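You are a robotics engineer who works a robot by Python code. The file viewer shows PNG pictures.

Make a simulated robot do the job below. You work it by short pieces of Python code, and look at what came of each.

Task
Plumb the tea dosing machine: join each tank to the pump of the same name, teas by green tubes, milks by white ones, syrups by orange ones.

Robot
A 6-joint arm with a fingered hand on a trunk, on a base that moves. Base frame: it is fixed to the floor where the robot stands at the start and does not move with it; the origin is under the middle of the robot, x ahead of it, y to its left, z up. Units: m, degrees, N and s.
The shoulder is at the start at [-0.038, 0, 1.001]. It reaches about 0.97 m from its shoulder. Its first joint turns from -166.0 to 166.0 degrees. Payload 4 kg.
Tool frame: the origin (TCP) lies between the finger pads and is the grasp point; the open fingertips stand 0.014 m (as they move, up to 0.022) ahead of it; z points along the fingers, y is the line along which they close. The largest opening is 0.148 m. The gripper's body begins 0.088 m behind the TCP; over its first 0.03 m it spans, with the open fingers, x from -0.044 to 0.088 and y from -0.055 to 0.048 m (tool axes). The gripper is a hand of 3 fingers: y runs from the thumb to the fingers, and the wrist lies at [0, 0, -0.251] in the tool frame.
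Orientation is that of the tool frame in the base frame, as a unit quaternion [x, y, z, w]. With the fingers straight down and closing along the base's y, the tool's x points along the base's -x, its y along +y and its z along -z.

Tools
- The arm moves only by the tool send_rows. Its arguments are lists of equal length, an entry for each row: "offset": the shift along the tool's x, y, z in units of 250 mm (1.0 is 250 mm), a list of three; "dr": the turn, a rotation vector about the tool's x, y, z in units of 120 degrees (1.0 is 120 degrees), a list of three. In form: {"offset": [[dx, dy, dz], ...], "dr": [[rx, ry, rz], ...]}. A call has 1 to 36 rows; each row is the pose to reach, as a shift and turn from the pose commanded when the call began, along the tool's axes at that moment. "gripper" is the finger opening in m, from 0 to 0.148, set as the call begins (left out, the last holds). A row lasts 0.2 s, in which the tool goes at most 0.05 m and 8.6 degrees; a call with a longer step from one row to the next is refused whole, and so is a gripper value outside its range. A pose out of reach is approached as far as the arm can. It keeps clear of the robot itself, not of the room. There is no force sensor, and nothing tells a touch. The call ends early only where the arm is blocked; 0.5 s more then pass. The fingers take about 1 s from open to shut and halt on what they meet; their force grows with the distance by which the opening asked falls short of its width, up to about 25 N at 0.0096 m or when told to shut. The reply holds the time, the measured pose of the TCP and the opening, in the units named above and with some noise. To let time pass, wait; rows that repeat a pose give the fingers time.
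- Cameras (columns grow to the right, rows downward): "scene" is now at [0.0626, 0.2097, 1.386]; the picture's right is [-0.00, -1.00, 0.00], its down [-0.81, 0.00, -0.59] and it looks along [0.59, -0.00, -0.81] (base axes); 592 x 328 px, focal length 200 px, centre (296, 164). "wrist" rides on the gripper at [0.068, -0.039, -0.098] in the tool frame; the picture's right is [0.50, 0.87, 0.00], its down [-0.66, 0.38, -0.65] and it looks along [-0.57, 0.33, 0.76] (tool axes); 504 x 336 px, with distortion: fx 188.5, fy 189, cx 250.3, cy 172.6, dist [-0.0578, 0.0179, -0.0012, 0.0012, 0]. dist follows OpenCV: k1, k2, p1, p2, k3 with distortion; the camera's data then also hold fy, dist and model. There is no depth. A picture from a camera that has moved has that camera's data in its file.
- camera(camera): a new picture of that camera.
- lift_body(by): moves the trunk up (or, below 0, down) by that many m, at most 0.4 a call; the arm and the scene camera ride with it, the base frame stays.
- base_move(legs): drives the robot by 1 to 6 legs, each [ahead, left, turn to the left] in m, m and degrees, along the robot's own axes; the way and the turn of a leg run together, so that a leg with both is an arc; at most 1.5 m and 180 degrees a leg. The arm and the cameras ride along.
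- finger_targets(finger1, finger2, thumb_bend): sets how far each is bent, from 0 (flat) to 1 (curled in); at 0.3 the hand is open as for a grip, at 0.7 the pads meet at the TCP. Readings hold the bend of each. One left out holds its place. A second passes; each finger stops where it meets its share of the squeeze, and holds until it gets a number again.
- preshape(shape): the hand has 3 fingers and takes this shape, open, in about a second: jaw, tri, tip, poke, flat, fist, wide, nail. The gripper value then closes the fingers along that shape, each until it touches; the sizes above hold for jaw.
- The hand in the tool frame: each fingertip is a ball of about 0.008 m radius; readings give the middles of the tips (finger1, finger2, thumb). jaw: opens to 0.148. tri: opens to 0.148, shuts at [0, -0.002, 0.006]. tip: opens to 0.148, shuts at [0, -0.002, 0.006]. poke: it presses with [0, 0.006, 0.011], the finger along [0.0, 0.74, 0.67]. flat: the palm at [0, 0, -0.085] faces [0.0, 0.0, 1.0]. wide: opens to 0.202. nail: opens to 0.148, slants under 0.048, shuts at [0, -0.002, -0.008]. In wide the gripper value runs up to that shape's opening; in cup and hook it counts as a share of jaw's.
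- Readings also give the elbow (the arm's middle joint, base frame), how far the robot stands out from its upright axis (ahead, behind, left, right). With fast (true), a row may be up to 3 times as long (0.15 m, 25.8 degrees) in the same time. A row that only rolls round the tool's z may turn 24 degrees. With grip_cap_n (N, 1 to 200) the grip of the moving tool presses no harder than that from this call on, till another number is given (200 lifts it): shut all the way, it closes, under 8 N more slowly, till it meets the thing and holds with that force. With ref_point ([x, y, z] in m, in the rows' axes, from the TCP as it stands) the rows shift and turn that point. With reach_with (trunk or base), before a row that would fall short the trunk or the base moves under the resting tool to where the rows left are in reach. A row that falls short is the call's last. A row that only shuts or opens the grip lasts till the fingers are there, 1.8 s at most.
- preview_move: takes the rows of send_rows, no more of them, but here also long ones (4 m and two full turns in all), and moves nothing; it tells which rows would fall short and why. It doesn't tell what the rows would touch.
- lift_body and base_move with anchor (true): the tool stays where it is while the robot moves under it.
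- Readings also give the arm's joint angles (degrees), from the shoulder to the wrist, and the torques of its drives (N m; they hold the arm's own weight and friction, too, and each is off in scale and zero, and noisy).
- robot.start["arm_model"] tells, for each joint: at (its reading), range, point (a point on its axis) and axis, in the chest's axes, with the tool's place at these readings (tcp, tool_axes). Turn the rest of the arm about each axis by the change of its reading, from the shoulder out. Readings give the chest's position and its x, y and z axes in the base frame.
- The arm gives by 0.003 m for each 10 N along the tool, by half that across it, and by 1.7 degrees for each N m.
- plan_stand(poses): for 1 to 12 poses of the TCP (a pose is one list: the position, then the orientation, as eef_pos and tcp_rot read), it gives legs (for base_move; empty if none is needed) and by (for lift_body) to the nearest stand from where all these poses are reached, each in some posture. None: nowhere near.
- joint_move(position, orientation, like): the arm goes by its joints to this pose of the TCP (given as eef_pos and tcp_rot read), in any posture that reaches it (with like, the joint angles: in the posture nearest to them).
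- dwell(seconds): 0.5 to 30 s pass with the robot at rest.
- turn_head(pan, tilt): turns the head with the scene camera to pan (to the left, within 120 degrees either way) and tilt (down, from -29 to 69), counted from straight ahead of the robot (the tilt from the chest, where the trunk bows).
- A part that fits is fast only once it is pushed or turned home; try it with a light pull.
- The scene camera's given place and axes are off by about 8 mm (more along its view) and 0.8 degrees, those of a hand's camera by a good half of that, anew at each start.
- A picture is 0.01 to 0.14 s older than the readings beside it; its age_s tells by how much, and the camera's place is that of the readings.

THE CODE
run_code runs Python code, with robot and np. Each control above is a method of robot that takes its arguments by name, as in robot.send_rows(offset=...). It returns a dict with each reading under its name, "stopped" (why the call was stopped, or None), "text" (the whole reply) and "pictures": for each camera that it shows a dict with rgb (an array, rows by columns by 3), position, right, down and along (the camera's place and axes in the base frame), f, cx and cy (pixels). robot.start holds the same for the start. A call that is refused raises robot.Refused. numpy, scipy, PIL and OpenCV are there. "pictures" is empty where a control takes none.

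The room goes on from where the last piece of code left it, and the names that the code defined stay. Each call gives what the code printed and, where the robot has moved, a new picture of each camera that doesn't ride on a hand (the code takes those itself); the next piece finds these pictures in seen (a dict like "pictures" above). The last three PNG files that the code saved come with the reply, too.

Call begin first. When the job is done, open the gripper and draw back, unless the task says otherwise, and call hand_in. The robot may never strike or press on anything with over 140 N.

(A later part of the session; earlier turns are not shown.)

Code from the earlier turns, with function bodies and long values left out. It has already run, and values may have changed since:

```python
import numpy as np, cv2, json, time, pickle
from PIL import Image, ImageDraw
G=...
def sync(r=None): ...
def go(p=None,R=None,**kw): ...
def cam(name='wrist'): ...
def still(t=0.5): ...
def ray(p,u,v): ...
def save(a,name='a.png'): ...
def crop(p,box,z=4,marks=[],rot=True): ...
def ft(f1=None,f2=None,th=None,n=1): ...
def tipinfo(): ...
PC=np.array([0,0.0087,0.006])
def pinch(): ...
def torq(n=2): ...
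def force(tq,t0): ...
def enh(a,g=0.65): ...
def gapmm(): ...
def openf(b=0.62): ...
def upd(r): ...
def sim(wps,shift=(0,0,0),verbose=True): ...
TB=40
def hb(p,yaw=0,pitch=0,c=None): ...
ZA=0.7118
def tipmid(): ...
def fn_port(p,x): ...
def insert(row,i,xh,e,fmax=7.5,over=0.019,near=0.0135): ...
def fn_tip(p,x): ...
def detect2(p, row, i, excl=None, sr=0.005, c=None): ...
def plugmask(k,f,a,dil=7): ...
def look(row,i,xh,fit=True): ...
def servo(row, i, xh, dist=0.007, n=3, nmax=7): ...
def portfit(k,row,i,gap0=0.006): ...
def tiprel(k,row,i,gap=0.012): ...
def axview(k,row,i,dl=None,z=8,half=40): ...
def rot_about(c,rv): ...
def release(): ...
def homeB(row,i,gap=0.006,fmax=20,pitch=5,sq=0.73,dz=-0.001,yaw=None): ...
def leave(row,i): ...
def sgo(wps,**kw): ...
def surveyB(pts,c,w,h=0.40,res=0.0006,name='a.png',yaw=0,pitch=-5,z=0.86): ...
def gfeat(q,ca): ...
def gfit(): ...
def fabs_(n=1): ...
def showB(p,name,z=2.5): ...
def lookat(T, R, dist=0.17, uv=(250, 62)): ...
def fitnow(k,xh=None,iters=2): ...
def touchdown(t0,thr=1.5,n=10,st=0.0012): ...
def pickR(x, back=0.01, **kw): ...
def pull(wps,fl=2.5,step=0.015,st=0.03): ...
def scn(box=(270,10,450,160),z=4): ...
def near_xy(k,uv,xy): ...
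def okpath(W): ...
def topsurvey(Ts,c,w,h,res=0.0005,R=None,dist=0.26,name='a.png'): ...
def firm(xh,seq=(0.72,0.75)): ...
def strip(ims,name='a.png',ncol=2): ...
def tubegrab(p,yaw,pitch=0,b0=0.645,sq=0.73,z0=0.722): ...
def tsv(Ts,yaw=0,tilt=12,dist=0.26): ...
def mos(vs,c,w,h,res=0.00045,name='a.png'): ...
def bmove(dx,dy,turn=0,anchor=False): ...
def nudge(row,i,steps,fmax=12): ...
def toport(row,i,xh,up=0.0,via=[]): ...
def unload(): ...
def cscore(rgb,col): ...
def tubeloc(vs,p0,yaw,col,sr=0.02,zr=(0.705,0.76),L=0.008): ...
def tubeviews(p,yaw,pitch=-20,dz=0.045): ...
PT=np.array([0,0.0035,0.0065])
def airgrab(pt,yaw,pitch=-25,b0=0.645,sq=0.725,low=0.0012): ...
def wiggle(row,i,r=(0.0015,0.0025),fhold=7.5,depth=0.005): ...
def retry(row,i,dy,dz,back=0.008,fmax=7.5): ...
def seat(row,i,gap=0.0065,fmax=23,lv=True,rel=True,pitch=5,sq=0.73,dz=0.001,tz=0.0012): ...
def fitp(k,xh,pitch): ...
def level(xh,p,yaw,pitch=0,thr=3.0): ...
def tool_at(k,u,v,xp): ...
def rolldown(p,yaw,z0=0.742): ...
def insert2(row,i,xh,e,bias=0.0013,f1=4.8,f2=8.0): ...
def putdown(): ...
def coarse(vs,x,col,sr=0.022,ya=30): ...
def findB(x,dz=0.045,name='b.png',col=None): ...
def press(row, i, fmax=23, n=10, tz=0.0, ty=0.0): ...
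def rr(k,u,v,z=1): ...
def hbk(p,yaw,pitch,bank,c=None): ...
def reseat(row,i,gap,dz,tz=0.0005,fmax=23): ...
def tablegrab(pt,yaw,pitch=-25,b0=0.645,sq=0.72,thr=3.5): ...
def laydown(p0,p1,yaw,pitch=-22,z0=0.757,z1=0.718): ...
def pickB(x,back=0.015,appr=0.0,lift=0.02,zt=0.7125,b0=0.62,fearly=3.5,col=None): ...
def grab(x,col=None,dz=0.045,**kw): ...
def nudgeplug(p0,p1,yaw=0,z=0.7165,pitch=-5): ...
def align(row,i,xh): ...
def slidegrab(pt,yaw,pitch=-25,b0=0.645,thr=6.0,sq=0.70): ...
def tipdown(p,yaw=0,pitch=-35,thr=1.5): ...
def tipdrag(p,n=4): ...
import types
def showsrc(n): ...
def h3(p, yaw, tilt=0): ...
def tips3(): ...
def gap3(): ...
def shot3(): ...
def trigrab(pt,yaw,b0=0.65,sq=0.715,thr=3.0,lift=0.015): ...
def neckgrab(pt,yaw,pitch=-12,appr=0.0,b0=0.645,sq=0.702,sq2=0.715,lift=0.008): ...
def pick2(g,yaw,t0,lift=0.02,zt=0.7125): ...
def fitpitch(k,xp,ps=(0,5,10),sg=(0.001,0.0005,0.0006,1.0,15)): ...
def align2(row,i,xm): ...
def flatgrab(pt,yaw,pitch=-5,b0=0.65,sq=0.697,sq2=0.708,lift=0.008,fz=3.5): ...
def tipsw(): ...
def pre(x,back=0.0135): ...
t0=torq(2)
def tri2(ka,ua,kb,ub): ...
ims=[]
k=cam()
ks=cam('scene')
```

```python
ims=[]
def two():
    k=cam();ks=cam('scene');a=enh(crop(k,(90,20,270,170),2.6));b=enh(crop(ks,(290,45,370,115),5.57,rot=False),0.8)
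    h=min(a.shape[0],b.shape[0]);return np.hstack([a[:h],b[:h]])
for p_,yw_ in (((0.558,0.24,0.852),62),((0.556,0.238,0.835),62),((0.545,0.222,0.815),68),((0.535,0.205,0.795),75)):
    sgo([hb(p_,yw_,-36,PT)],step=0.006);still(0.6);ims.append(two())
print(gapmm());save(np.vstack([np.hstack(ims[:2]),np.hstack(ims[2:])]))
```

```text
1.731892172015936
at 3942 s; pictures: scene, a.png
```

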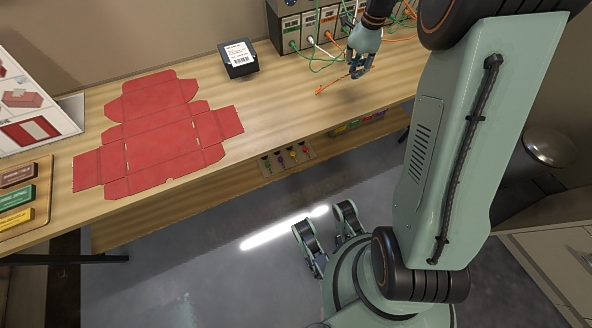

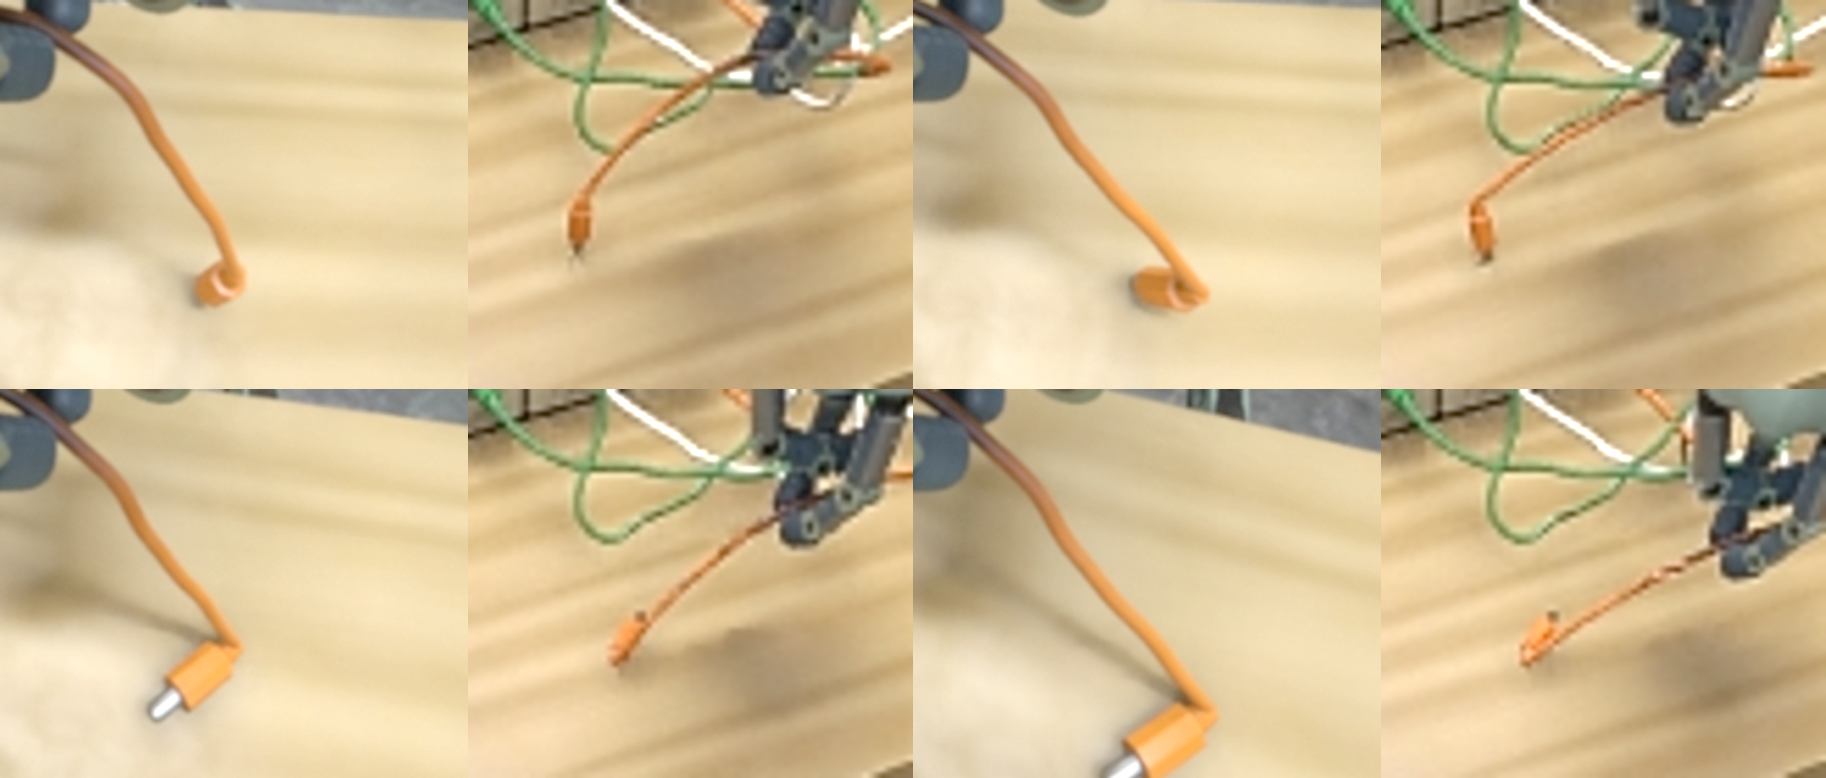

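```python
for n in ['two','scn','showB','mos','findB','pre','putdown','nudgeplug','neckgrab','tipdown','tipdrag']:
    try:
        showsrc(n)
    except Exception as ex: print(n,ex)
two()
```

```text
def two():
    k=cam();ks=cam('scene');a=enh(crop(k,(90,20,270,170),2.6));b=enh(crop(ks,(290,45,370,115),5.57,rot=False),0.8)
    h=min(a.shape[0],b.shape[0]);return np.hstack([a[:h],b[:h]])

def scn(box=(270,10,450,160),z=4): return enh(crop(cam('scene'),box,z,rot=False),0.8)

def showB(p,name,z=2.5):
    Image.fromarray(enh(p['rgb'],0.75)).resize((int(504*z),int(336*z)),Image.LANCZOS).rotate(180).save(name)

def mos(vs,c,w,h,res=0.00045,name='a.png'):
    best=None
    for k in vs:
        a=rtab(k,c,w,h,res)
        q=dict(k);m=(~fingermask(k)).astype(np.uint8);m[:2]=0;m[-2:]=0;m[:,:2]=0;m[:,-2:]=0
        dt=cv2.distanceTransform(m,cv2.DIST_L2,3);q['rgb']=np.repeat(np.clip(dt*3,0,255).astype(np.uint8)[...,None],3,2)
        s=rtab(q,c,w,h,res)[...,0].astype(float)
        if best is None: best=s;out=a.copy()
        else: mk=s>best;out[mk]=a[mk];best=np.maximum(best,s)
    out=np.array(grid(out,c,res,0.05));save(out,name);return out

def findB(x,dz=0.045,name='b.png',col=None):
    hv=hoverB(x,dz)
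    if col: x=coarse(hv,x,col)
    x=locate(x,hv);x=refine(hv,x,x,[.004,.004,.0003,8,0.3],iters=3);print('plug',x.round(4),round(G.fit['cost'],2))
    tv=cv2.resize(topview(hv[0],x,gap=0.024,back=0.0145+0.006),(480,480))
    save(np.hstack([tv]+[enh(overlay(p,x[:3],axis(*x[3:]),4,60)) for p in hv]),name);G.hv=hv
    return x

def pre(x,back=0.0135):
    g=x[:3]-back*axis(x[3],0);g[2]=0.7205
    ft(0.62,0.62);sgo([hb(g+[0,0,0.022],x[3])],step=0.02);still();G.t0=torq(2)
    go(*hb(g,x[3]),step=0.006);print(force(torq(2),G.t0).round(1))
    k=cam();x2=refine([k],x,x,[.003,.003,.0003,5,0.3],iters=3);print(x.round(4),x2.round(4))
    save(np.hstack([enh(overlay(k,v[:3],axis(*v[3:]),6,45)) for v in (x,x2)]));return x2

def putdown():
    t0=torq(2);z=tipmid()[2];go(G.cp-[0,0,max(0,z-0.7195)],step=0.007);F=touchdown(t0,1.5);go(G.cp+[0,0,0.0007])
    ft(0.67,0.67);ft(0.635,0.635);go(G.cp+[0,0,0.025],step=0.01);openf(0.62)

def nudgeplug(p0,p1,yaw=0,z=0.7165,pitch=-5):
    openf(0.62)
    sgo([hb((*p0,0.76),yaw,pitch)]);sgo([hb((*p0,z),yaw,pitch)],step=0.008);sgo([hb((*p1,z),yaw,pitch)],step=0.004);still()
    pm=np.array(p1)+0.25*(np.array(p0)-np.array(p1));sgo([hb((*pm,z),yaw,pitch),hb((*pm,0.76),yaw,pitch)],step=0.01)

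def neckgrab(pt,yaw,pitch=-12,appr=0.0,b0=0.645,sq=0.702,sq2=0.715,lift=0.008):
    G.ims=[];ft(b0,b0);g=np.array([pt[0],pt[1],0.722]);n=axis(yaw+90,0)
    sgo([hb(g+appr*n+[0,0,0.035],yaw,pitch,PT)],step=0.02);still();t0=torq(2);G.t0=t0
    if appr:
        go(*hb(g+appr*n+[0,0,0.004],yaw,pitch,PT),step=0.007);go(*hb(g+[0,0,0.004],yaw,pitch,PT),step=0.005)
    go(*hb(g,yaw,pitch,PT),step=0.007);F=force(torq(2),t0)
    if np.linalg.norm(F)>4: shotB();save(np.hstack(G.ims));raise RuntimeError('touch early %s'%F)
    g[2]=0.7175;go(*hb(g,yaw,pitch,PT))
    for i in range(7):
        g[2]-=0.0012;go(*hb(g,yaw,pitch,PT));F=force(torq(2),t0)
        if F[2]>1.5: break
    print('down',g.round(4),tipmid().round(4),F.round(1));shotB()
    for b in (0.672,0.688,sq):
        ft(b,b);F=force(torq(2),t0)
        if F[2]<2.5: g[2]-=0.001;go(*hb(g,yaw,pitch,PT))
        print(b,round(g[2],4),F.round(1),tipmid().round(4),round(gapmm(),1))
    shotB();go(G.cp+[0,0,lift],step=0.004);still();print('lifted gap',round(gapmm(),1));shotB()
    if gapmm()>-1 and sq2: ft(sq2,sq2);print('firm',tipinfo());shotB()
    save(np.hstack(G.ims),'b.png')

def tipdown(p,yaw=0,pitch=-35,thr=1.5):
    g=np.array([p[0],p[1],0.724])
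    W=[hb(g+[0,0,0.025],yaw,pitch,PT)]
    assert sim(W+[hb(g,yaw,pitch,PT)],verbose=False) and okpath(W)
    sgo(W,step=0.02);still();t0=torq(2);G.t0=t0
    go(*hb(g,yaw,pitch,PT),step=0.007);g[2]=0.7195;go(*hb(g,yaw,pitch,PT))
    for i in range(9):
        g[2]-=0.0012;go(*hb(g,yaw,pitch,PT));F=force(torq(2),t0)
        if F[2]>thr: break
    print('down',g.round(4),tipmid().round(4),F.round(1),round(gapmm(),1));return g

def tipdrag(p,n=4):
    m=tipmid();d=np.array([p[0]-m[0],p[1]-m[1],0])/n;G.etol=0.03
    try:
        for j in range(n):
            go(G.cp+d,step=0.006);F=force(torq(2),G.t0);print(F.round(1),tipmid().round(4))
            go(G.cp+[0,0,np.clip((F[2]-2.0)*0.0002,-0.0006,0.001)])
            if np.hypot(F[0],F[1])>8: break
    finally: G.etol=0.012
at 3942 s; pictures: none, as the robot has not moved
```

```python
k=cam();showB(k,'a.png',2.2);save(scn((230,10,450,170),4),'b.png');print(tipinfo(),tipmid())
```

```text
r [ 9.5  9.7 27.9] z [  6.3   5.6 -41. ] gap 1.7 mid [0.  3.6 6. ] bend [0.7, 0.69, 1.0] [0.53602845 0.2068376  0.79609991]
at 3942 s; pictures: a.png, b.png
```

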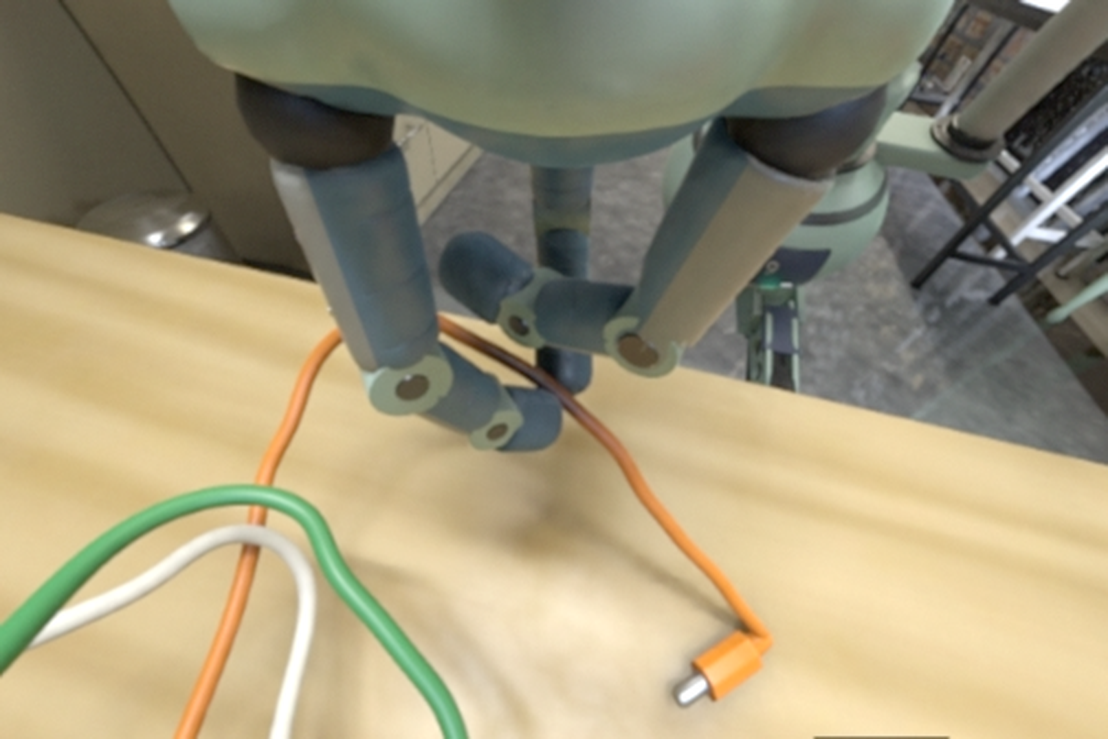

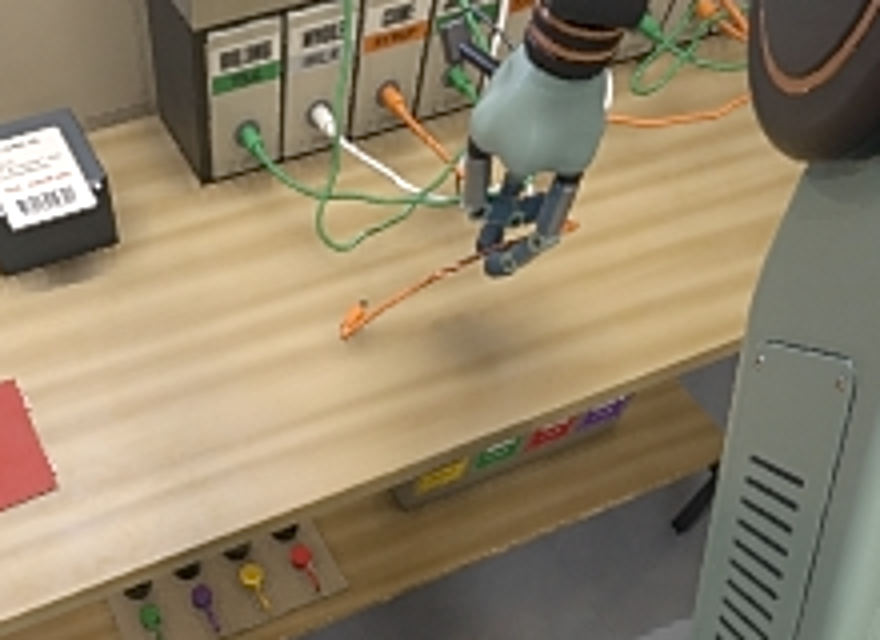

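```python
G.ims=[]
for p in [(0.53,0.185,0.785),(0.525,0.165,0.77)]:
    sgo([hb(p,75,-36,PT)],step=0.008);still();k=cam();G.ims.append(np.array(Image.fromarray(enh(k['rgb'],0.75)).rotate(180).resize((756,504),Image.LANCZOS)));print(tipinfo())
save(np.hstack(G.ims),'a.png');save(scn((230,10,450,170),4),'b.png')
```

```text
r [ 9.5  9.7 27.8] z [  6.3   5.6 -40.8] gap 1.7 mid [0.  3.6 6. ] bend [0.7, 0.69, 1.0]
r [ 9.5  9.7 27.9] z [  6.3   5.6 -41.4] gap 1.7 mid [0.  3.6 6. ] bend [0.7, 0.69, 1.0]
at 3946 s; pictures: scene, a.png, b.png
```

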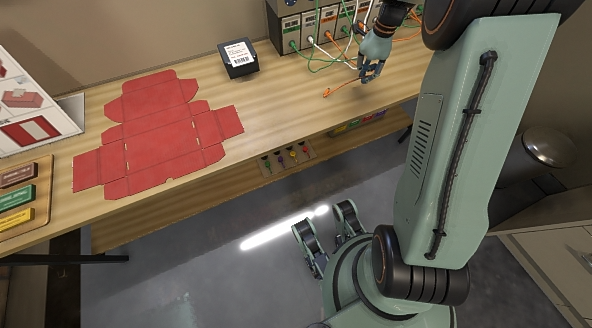

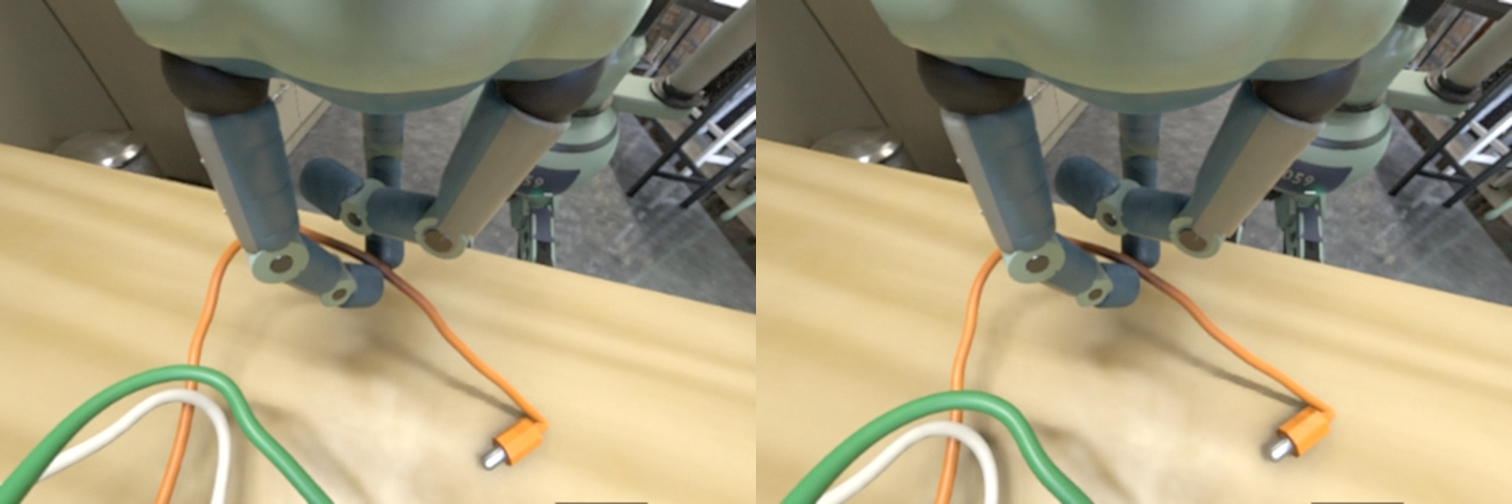

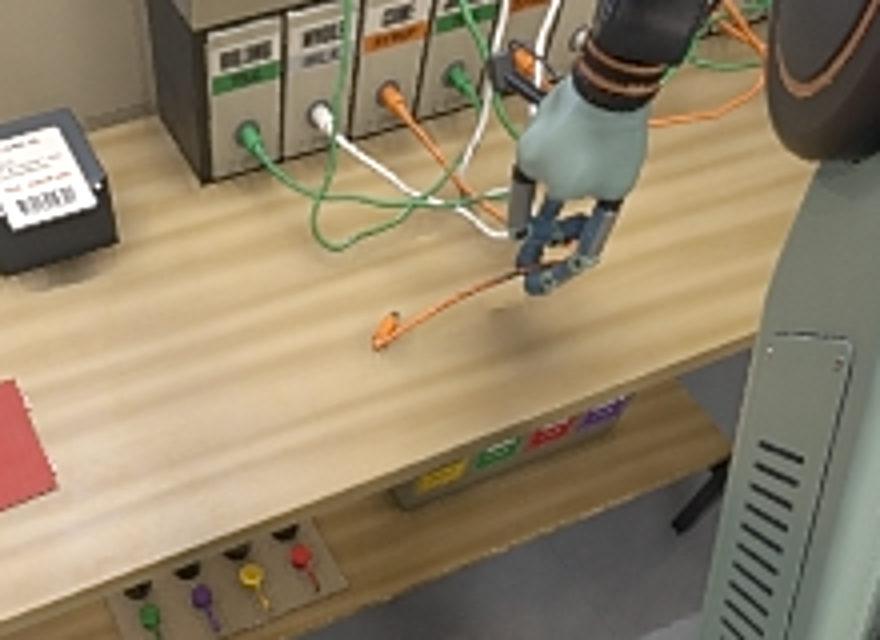

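```python
G.ims=[]
for p in [(0.52,0.152,0.745),(0.517,0.145,0.725)]:
    sgo([hb(p,75,-36,PT)],step=0.008);still();k=cam();G.ims.append(np.array(Image.fromarray(enh(k['rgb'],0.75)).rotate(180).resize((756,504),Image.LANCZOS)));print(tipinfo(),tipmid())
save(np.hstack(G.ims),'a.png');save(scn((230,10,450,170),4),'b.png')
```

```text
r [ 9.5  9.7 28.4] z [  6.3   5.6 -41.9] gap 1.7 mid [0.  3.6 6. ] bend [0.7, 0.69, 1.0] [0.52143627 0.15349758 0.74529991]
r [ 9.5  9.7 27.4] z [  6.3   5.6 -39.2] gap 1.7 mid [0.  3.6 6. ] bend [0.7, 0.69, 1.0] [0.51831705 0.14626429 0.72589991]
at 3949 s; pictures: scene, a.png, b.png
```

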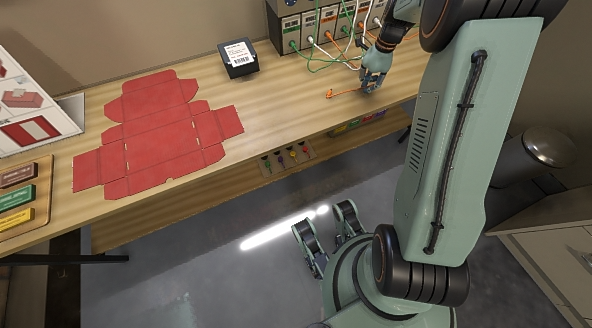

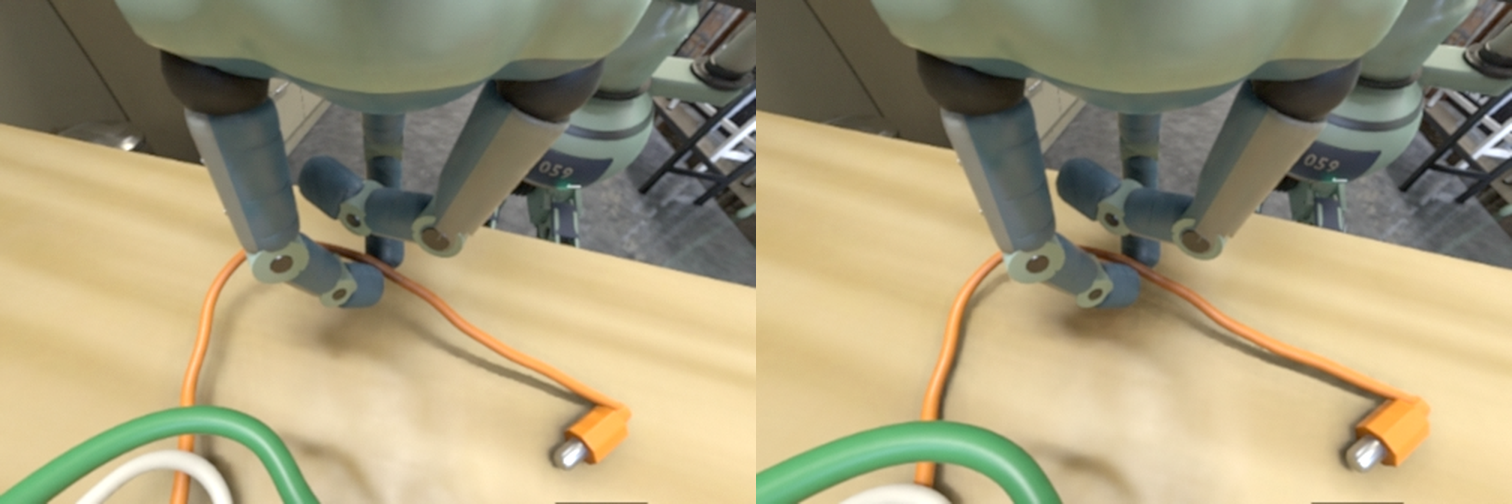

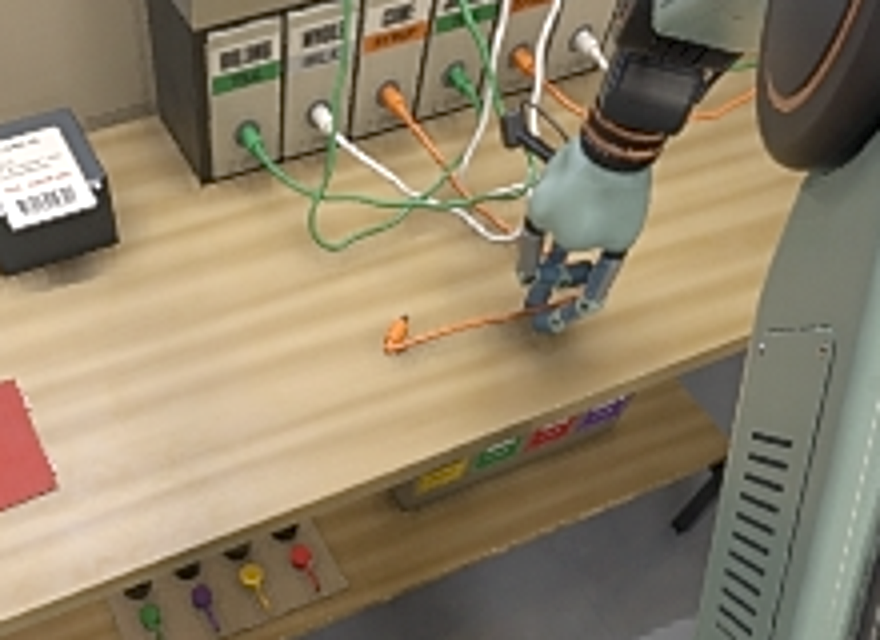

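```python
go(*hb((0.517,0.145,0.7195),75,-36,PT),step=0.004)
for b in (0.70,0.685,0.665,0.64): ft(b,b)
go(G.cp+[0,0,0.04],step=0.01);openf(0.62)
go(G.cp+[0,0,0.08],step=0.02)
vs=tsv([(0.55,0.27)],dist=0.28);mos(vs,(0.58,0.24,ZA),0.36,0.36)
save(scn((230,10,450,170),4),'b.png')
```

```text
at 3961 s; pictures: scene, a.png, b.png
```

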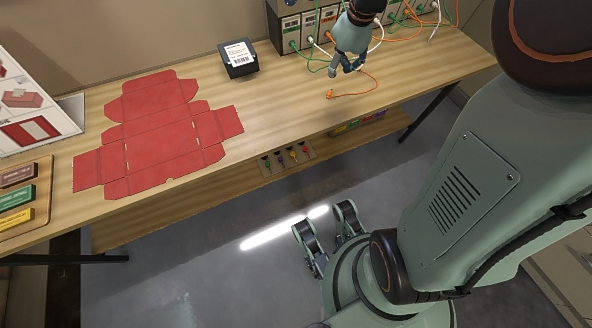

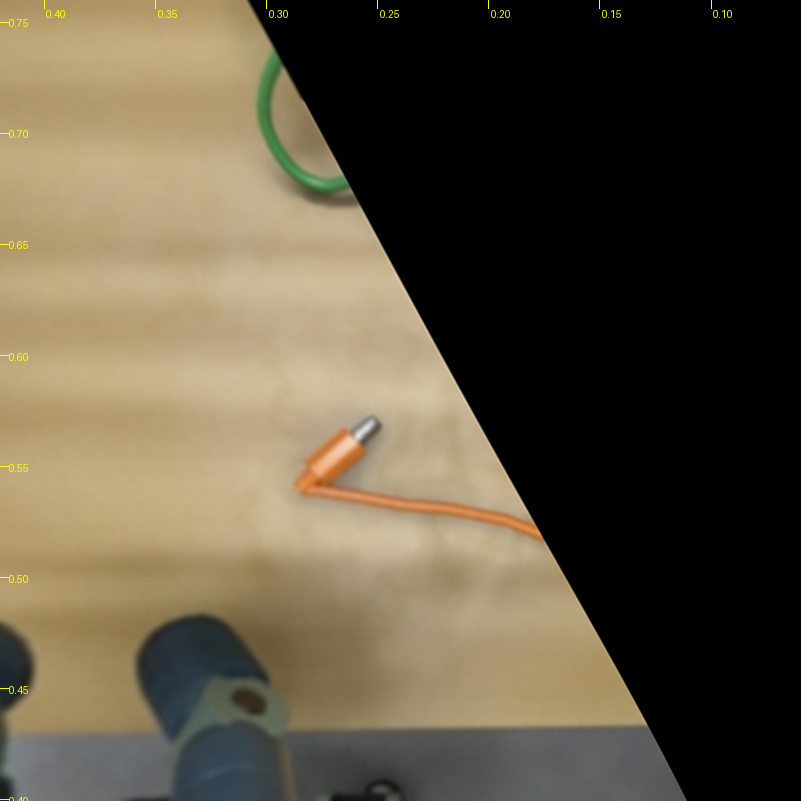

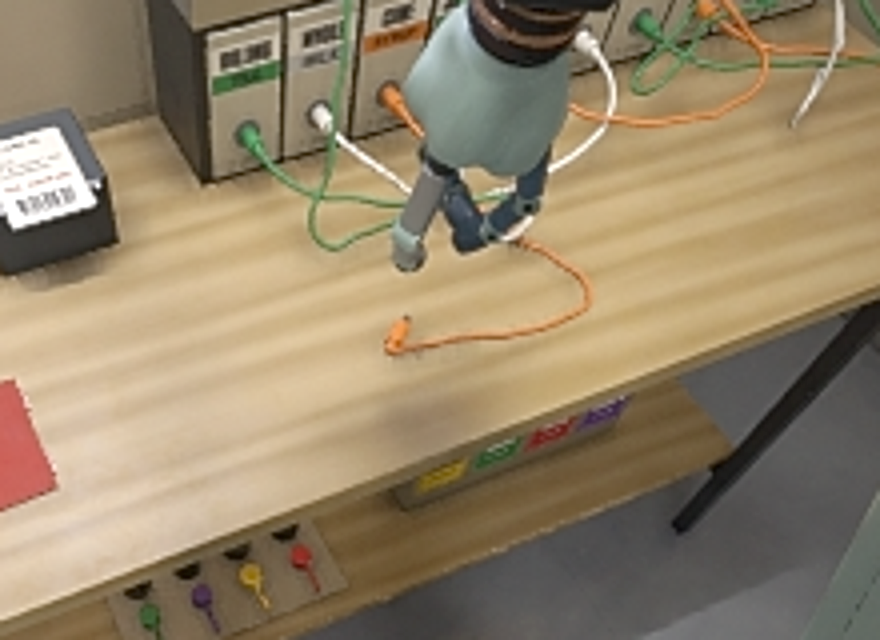

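```python
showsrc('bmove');print(G.cp,tipmid(),G.last.keys())
print(PC,PT,TB)
```

```text
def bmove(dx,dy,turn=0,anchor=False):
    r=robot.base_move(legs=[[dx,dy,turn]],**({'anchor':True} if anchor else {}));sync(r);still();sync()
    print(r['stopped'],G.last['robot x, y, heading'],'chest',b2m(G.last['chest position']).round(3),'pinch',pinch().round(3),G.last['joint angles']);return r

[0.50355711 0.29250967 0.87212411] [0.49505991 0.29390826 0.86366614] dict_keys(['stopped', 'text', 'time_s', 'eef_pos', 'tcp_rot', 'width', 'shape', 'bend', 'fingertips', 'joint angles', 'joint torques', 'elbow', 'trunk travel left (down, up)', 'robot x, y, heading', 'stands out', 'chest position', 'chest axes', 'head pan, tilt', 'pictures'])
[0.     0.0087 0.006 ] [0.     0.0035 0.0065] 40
at 3961 s; pictures: none, as the robot has not moved
```

```python
bmove(0.10,0.17)
vs=tsv([(0.56,0.25),(0.58,0.14)],dist=0.28);mos(vs,(0.60,0.22,ZA),0.36,0.36)
save(scn((270,10,490,170),4),'b.png')
```

```text
None [-0.0236, 0.5976, 16.2] chest [0.089 0.582 0.882] pinch [0.596 0.466 0.865] [19.2, -0.5, 0.0, 102.7, 10.3, 53.5, 157.5]
at 3968 s; pictures: scene, a.png, b.png
```

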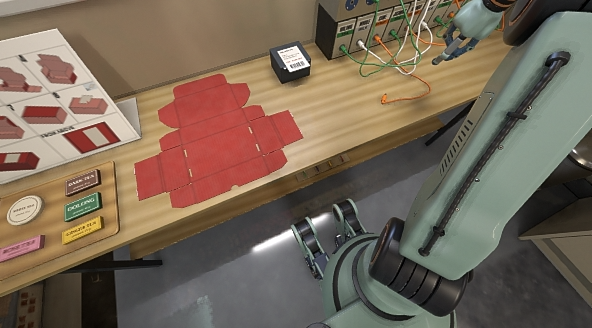

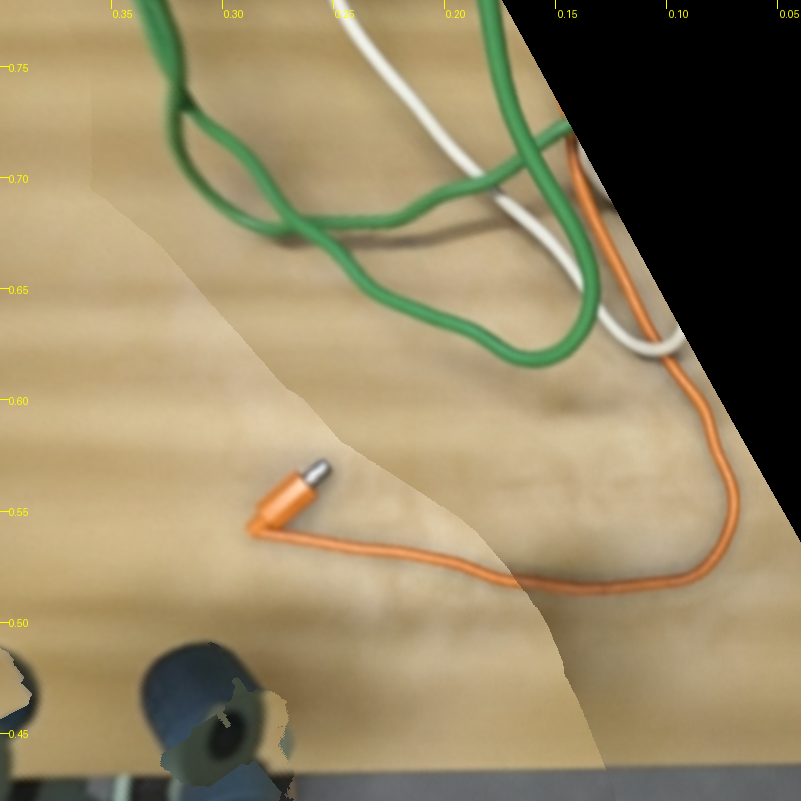

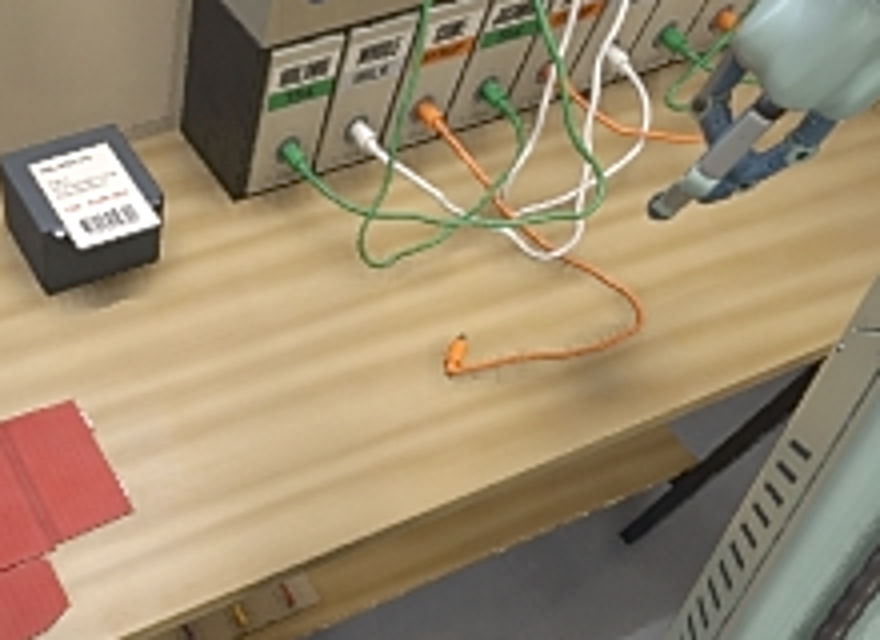

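```python
ft(0.52,0.52);print(tipinfo())
T=np.array(G.last['fingertips']);R0=hb((0,0,0),0,-5)[1];print((R0@T.T).T.round(4))
iR=int(np.argmin((R0@T[:2].T).T[:,1]));cR=T[iR];print(iR)
def tipw(i): return G.cp+G.cR@np.array(G.last['fingertips'])[i]
sgo([hb((0.554,0.240,0.80),0,-5,cR)]);sgo([hb((0.554,0.240,0.745),0,-5,cR)],step=0.015);still();t0=torq(2)
sgo([hb((0.554,0.240,0.724),0,-5,cR)],step=0.007);still();print(force(torq(2),t0).round(1),tipw(0),tipw(1),tipw(2))
showB(cam(),'a.png',2)
```

```text
r [41.6 39.9 28.6] z [  6.4   6.4 -38.1] gap 54.8 mid [ 0.7 20.2  6.4] bend [0.52, 0.52, 1.0]
[[-0.0132 -0.0361 -0.0171]
 [-0.0125  0.0347 -0.0165]
 [-0.0453  0.0003  0.0148]]
0
STOP None err [-9.7 -2.  16.8] 5.8
Traceback (most recent call last):
  File "code375", line 5, in <module>
    sgo([hb((0.554,0.240,0.80),0,-5,cR)]);sgo([hb((0.554,0.240,0.745),0,-5,cR)],step=0.015);still();t0=torq(2)
                                          ~~~^^^^^^^^^^^^^^^^^^^^^^^^^^^^^^^^^^^^^^^^^^^^^^
  File "code73", line 9, in sgo
    return path(wps,**kw)
RuntimeError: move stopped: time_s: 3973.2
eef_pos: [0.4391, 0.3882, 0.7301]
tcp_rot: [0.831, 0.124, 0.54, -0.042]
width: 0.042
shape: fingers
bend: [0.52, 0.65, 0.99]
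fingertips: [[0.0361, 0.0206, 0.0064], [-0.008, 0.0221, 0.0045], [-0.0003, 0.0286, -0.0381]]
joint angles: [60.1, 28.2, 0.0, 131.3, 118.0, 68.9, -74.8]
joint torques: [-5.25, 8.98, -0.3, 8.86, -1.97, -7.44, 1.5]
elbow: [0.183, 0.4644, 1.1506]
joints allow a turn about the tool's z of: [240.0, -90.0]
trunk travel left (down, up): [-0.031, 0.286]
robot x, y, heading: [-0.0237, 0.5977, 16.2]
stands out: [0.419, 0.313, 0.352, 0.376]
chest position: [-0.0717, 0.5856, 0.8823]
chest axes: [[0.9321, 0.2724, -0.2386], [-0.2811, 0.9597, -0.0026], [0.2283, 0.0695, 0.9711]]
head pan, tilt: [-25.0, 64.9]
at 3973 s; pictures: scene
```

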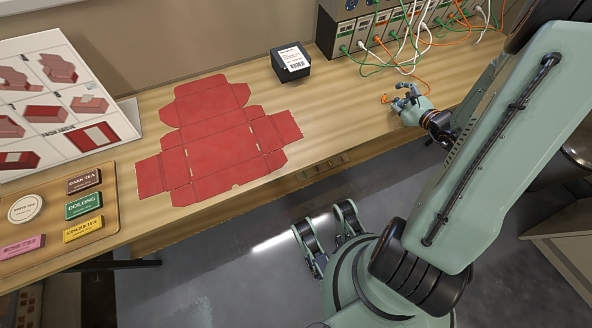

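```python
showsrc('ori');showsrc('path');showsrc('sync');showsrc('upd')
print(G.cp,G.cR.round(3),R0.round(3))
print(G.last['eef_pos'],G.last['tcp_rot'])
save(scn((330,40,490,170),5),'b.png')
```

```text
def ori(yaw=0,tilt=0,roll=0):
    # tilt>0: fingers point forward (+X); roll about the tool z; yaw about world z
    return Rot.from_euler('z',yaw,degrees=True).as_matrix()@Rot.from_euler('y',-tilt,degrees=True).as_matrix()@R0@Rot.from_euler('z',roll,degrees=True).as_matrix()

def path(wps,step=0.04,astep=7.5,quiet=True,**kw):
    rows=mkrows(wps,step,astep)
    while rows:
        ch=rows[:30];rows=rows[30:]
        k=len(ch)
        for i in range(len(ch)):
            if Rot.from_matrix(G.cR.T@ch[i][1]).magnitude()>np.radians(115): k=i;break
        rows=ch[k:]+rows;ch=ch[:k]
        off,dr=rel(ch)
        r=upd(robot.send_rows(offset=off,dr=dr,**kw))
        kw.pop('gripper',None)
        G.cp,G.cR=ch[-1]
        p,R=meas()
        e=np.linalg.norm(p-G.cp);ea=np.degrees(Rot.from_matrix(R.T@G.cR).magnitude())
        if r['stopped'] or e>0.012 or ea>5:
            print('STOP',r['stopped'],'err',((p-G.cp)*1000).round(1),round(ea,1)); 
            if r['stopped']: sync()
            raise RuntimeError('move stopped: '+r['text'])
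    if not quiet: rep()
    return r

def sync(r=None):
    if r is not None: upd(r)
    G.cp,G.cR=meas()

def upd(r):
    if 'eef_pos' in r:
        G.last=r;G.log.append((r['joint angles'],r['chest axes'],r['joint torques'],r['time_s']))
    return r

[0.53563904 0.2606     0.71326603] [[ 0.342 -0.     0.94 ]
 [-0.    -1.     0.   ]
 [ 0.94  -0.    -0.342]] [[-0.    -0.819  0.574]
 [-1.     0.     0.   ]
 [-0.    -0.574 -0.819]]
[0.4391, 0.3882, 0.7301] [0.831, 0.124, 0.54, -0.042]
at 3973 s; pictures: b.png
```

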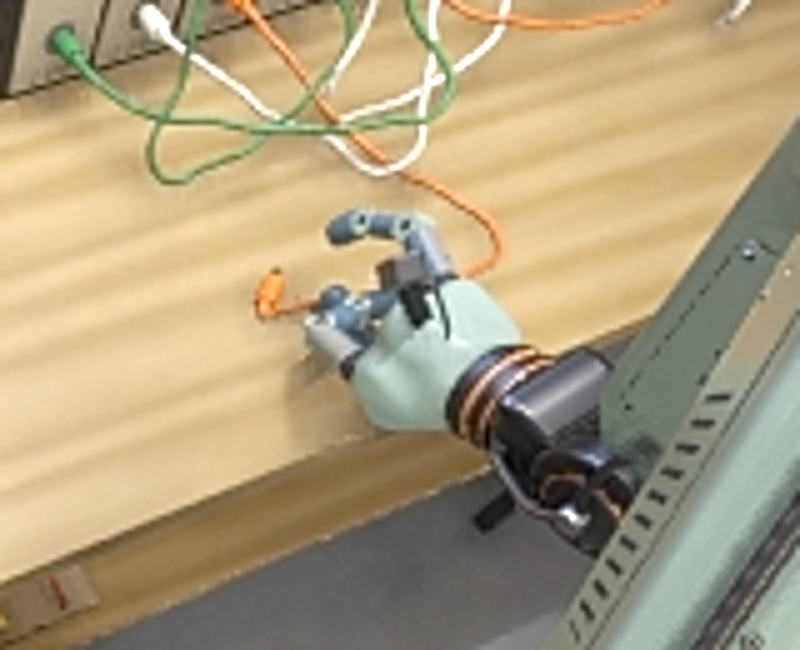

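```python
R0=np.diag([-1.,1.,-1.])
tq_=np.array(G.last['joint torques'])
sync();go(G.cp+[0,0,0.02],step=0.01);still();tq2_=torq(2)
try: print('contact force was about',force(tq_,tq2_).round(1))
except Exception as ex: print(ex,tq_,tq2_)
go(G.cp+[0,0,0.09],step=0.02);still()
print(tipinfo(),G.cp,G.last['joint angles'])
import types,dis
def gl(code):
    s={i.argval for i in dis.get_instructions(code) if i.opname=='LOAD_GLOBAL'}
    for c in code.co_consts:
        if isinstance(c,types.CodeType): s|=gl(c)
    return s
used={}
for n_,f_ in list(globals().items()):
    if isinstance(f_,types.FunctionType):
        for g_ in gl(f_.__code__):
            if g_ in globals() and not callable(globals()[g_]) and not isinstance(globals()[g_],types.ModuleType): used.setdefault(g_,[]).append(n_)
print({k_:v_[:4] for k_,v_ in used.items()})
save(scn((330,20,490,150),5),'b.png')
```

```text
STOP None err [  3.7  -0.5 -11.7] 3.3
Traceback (most recent call last):
  File "code377", line 3, in <module>
    sync();go(G.cp+[0,0,0.02],step=0.01);still();tq2_=torq(2)
           ~~^^^^^^^^^^^^^^^^^^^^^^^^^^^
RuntimeError: move stopped: time_s: 3974.1
eef_pos: [0.4428, 0.3887, 0.7384]
tcp_rot: [0.821, 0.117, 0.556, -0.063]
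width: 0.0421
shape: fingers
bend: [0.52, 0.63, 1.0]
fingertips: [[0.0361, 0.0206, 0.0064], [-0.0153, 0.0163, 0.0043], [-0.0003, 0.0286, -0.0381]]
joint angles: [61.0, 28.8, 0.0, 130.3, 116.3, 72.0, -72.3]
joint torques: [-0.77, -6.0, -0.42, 2.75, -1.2, -2.24, 0.74]
elbow: [0.1803, 0.4619, 1.1499]
joints allow a turn about the tool's z of: [240.0, -100.0]
trunk travel left (down, up): [-0.031, 0.286]
robot x, y, heading: [-0.0235, 0.5976, 16.2]
stands out: [0.421, 0.312, 0.349, 0.378]
chest position: [-0.0696, 0.5838, 0.8816]
chest axes: [[0.9315, 0.273, -0.2404], [-0.2814, 0.9596, -0.0007], [0.2305, 0.0683, 0.9707]]
head pan, tilt: [-25.0, 64.9]
at 3974 s; pictures: scene
```

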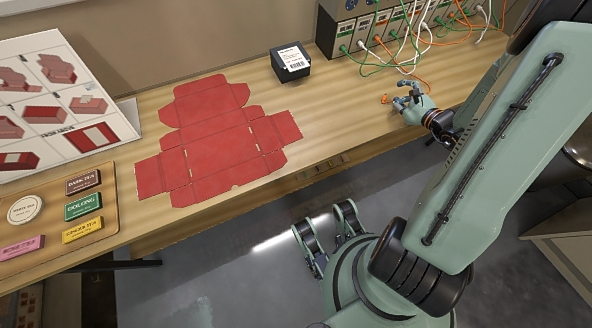

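```python
sync();up_=G.cR.T@np.array([0,0,1.])
upd(robot.send_rows(offset=[(up_*d/0.25).tolist() for d in (0.02,0.04,0.06,0.08,0.10)],dr=[[0,0,0]]*5));still();sync()
tq2_=torq(2)
try: print('contact force was about',force(tq_,tq2_).round(1))
except Exception as ex: print(ex,tq_,tq2_)
print(tipinfo(),G.cp,G.last['joint angles'],G.last['joint torques'])
import types,dis
def gl(code):
    s={i.argval for i in dis.get_instructions(code) if i.opname=='LOAD_GLOBAL'}
    for c in code.co_consts:
        if isinstance(c,types.CodeType): s|=gl(c)
    return s
used={}
for n_,f_ in list(globals().items()):
    if isinstance(f_,types.FunctionType):
        for g_ in gl(f_.__code__):
            if g_ in globals() and not callable(globals()[g_]) and not isinstance(globals()[g_],types.ModuleType): used.setdefault(g_,[]).append(n_)
print({k_:v_[:4] for k_,v_ in used.items()})
save(scn((330,20,490,150),5),'b.png')
```

```text
contact force was about [-13.6   6.6  44.7]
r [41.6 41.2 28.6] z [  6.4   6.  -38.1] gap 56.3 mid [-0.1 20.2  6.2] bend [0.52, 0.52, 0.99] [0.52901469 0.25680926 0.8342    ] [64.9, 16.0, 0.0, 130.1, 108.7, 70.6, -57.7] [1.15, -13.67, -0.34, -5.48, 0.57, 0.94, 0.04]
{'G': ['ray', 'RM', 'upd', 'meas'], 'ps': ['S'], 'R0': ['ori'], 'robot': ['path', 'grip', 'prev', 'cam'], 'res': ['templ', 'detect'], 'TP': ['detect'], 'obs': ['resid'], 'PC': ['hp', 'pinch', 'nominal', 'hb'], 'TILT': ['hp', 'nominal', 'hp2'], 'HM': ['mosaic'], '_an': ['parts'], 'AM': ['fk', 'sim', 'gfeat'], 'PC2': ['plug_tool', 'hp2', 'hand_x0', 'fitnow'], 'RH': ['plug_tool', 'hand_for', 'hand_x0', 'fitnow'], 'FY': ['hand_for', 'hp2', 'depthfit', 'check'], 'F1': ['depthfit'], 'NF': ['depthfit', 'snap', 'align', 'insert'], 'BACK': ['topview', 'hover', 'pick'], 'ZA': ['hover', 'pick', 'hoverB', 'topsurvey'],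 'ZG': ['pick'], 'ims': ['shot'], 'TB': ['hb', 'hbk'], 'P': ['fn_port', 'fn_tip'], 'PCH': ['homeB', 'seat'], 'PT': ['airgrab', 'tablegrab', 'hbk', 'laydown'], 'tR': ['tool_at'], 'tp': ['tool_at'], 'src': ['showsrc'], 'P3': ['h3']}
at 3977 s; pictures: scene, b.png
```

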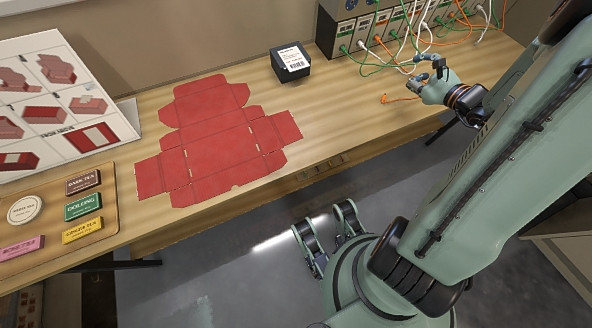

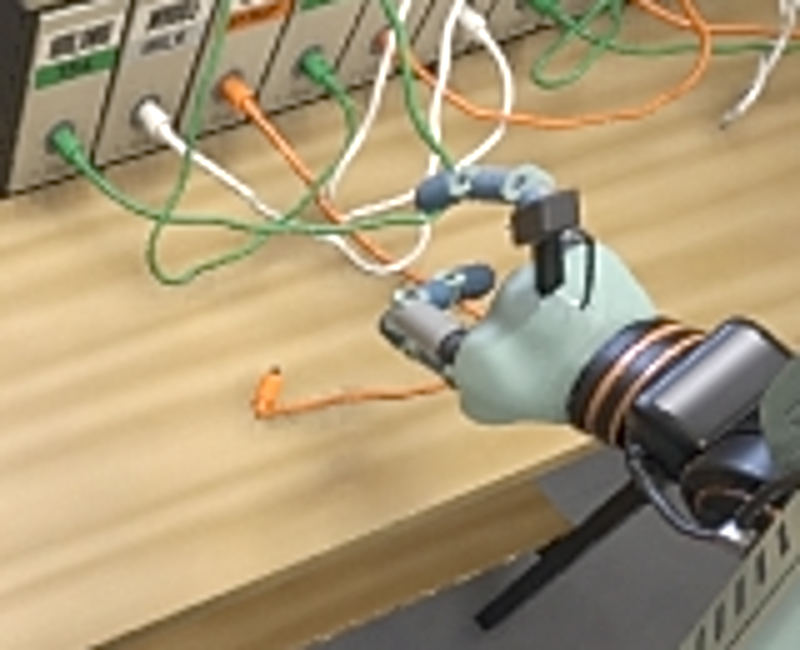

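```python
print(hb((0,0,0),0,-5)[1].round(3))
sgo([(G.cp+[0,0,0.03],G.cR)],step=0.02)
W_=[hb((0.554,0.27,0.86),0,-5)]
print(sim(W_,verbose=False),okpath(W_))
sgo(W_,step=0.02);still();print(G.last['joint angles'],tipinfo(),pinch())
save(scn((330,10,490,140),5),'b.png')
```

```text
[[-0.    -0.819  0.574]
 [-1.     0.     0.   ]
 [-0.    -0.574 -0.819]]
True True
[53.6, 3.8, 0.0, 110.4, 55.3, 46.4, 94.6] r [41.6 41.2 28.6] z [  6.4   6.  -38.1] gap 56.3 mid [-0.1 20.2  6.2] bend [0.52, 0.52, 1.0] [0.5531057  0.26864832 0.85871178]
at 3981 s; pictures: scene, b.png
```

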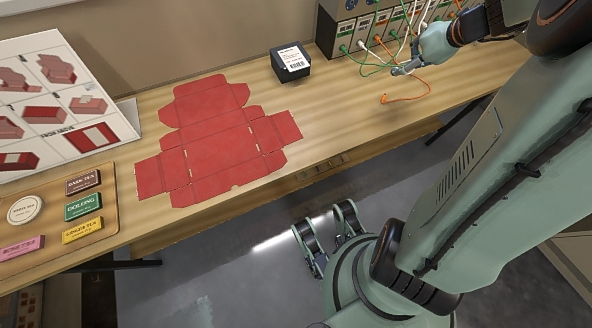

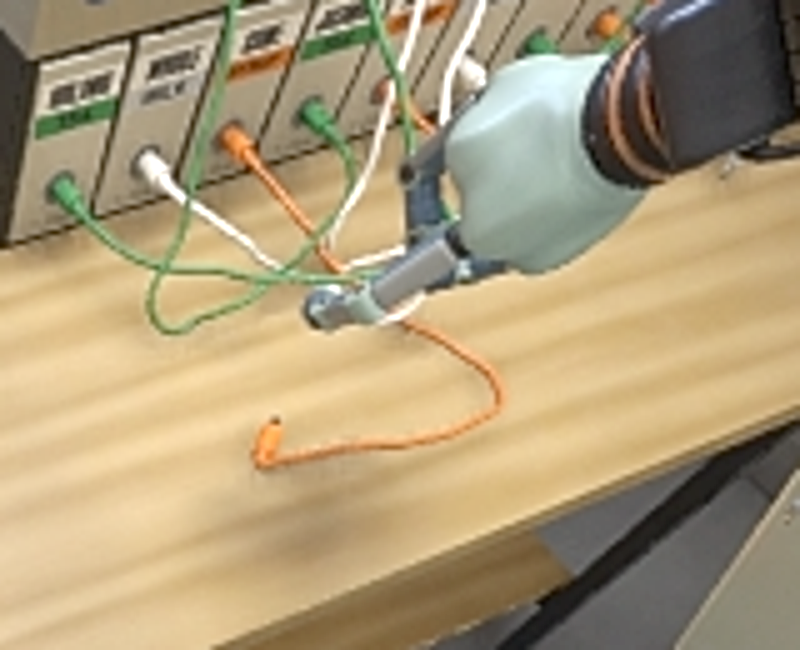

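```python
cR_=np.array(G.last['fingertips'])[0]
sgo([hb((0.555,0.240,0.78),0,-5,cR_)],step=0.02);sgo([hb((0.555,0.240,0.745),0,-5,cR_)],step=0.012);still();t0_=torq(2)
sgo([hb((0.555,0.240,0.726),0,-5,cR_)],step=0.007);still();print(force(torq(2),t0_).round(1),tipw(0),tipw(1),tipw(2))
showB(cam(),'a.png',2)
```

```text
[ 0.7 -0.3 -0.3] [0.555 0.24  0.726] [0.55550781 0.3123     0.72684388] [0.52292263 0.2764     0.75786365]
at 3986 s; pictures: scene, a.png
```

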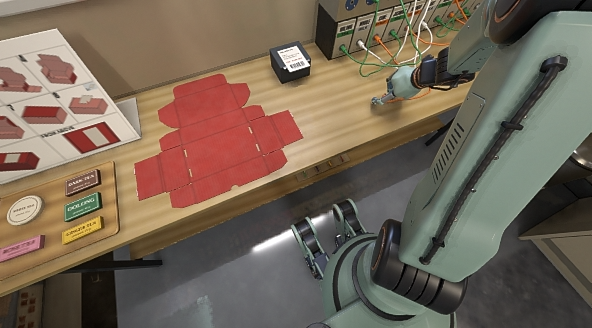

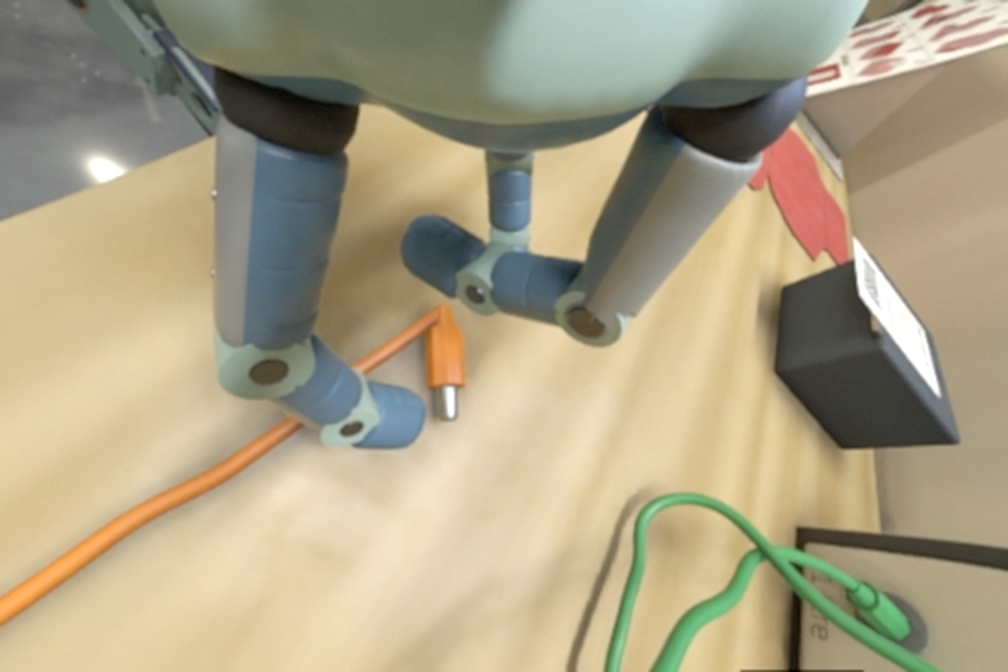

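```python
sgo([hb((0.556,0.241,0.7165),0,-5,cR_)],step=0.004);still();print(force(torq(2),t0_).round(1))
G.ims=[]
for p_ in [(0.563,0.254),(0.572,0.267),(0.576,0.281)]:
    sgo([hb((*p_,0.7162),0,-5,cR_)],step=0.004);still();print(force(torq(2),t0_).round(1))
    k=cam();G.ims.append(np.array(Image.fromarray(enh(k['rgb'],0.75)).rotate(180).crop((130,80,330,280)).resize((500,500),Image.LANCZOS)))
save(np.hstack(G.ims),'a.png')
```

```text
[ 1.9 -0.6 -1.5]
[ 1.6 -0.5 -1.2]
[ 1.  -0.4 -0.5]
[ 0.5 -0.6  0.1]
at 3995 s; pictures: scene, a.png
```

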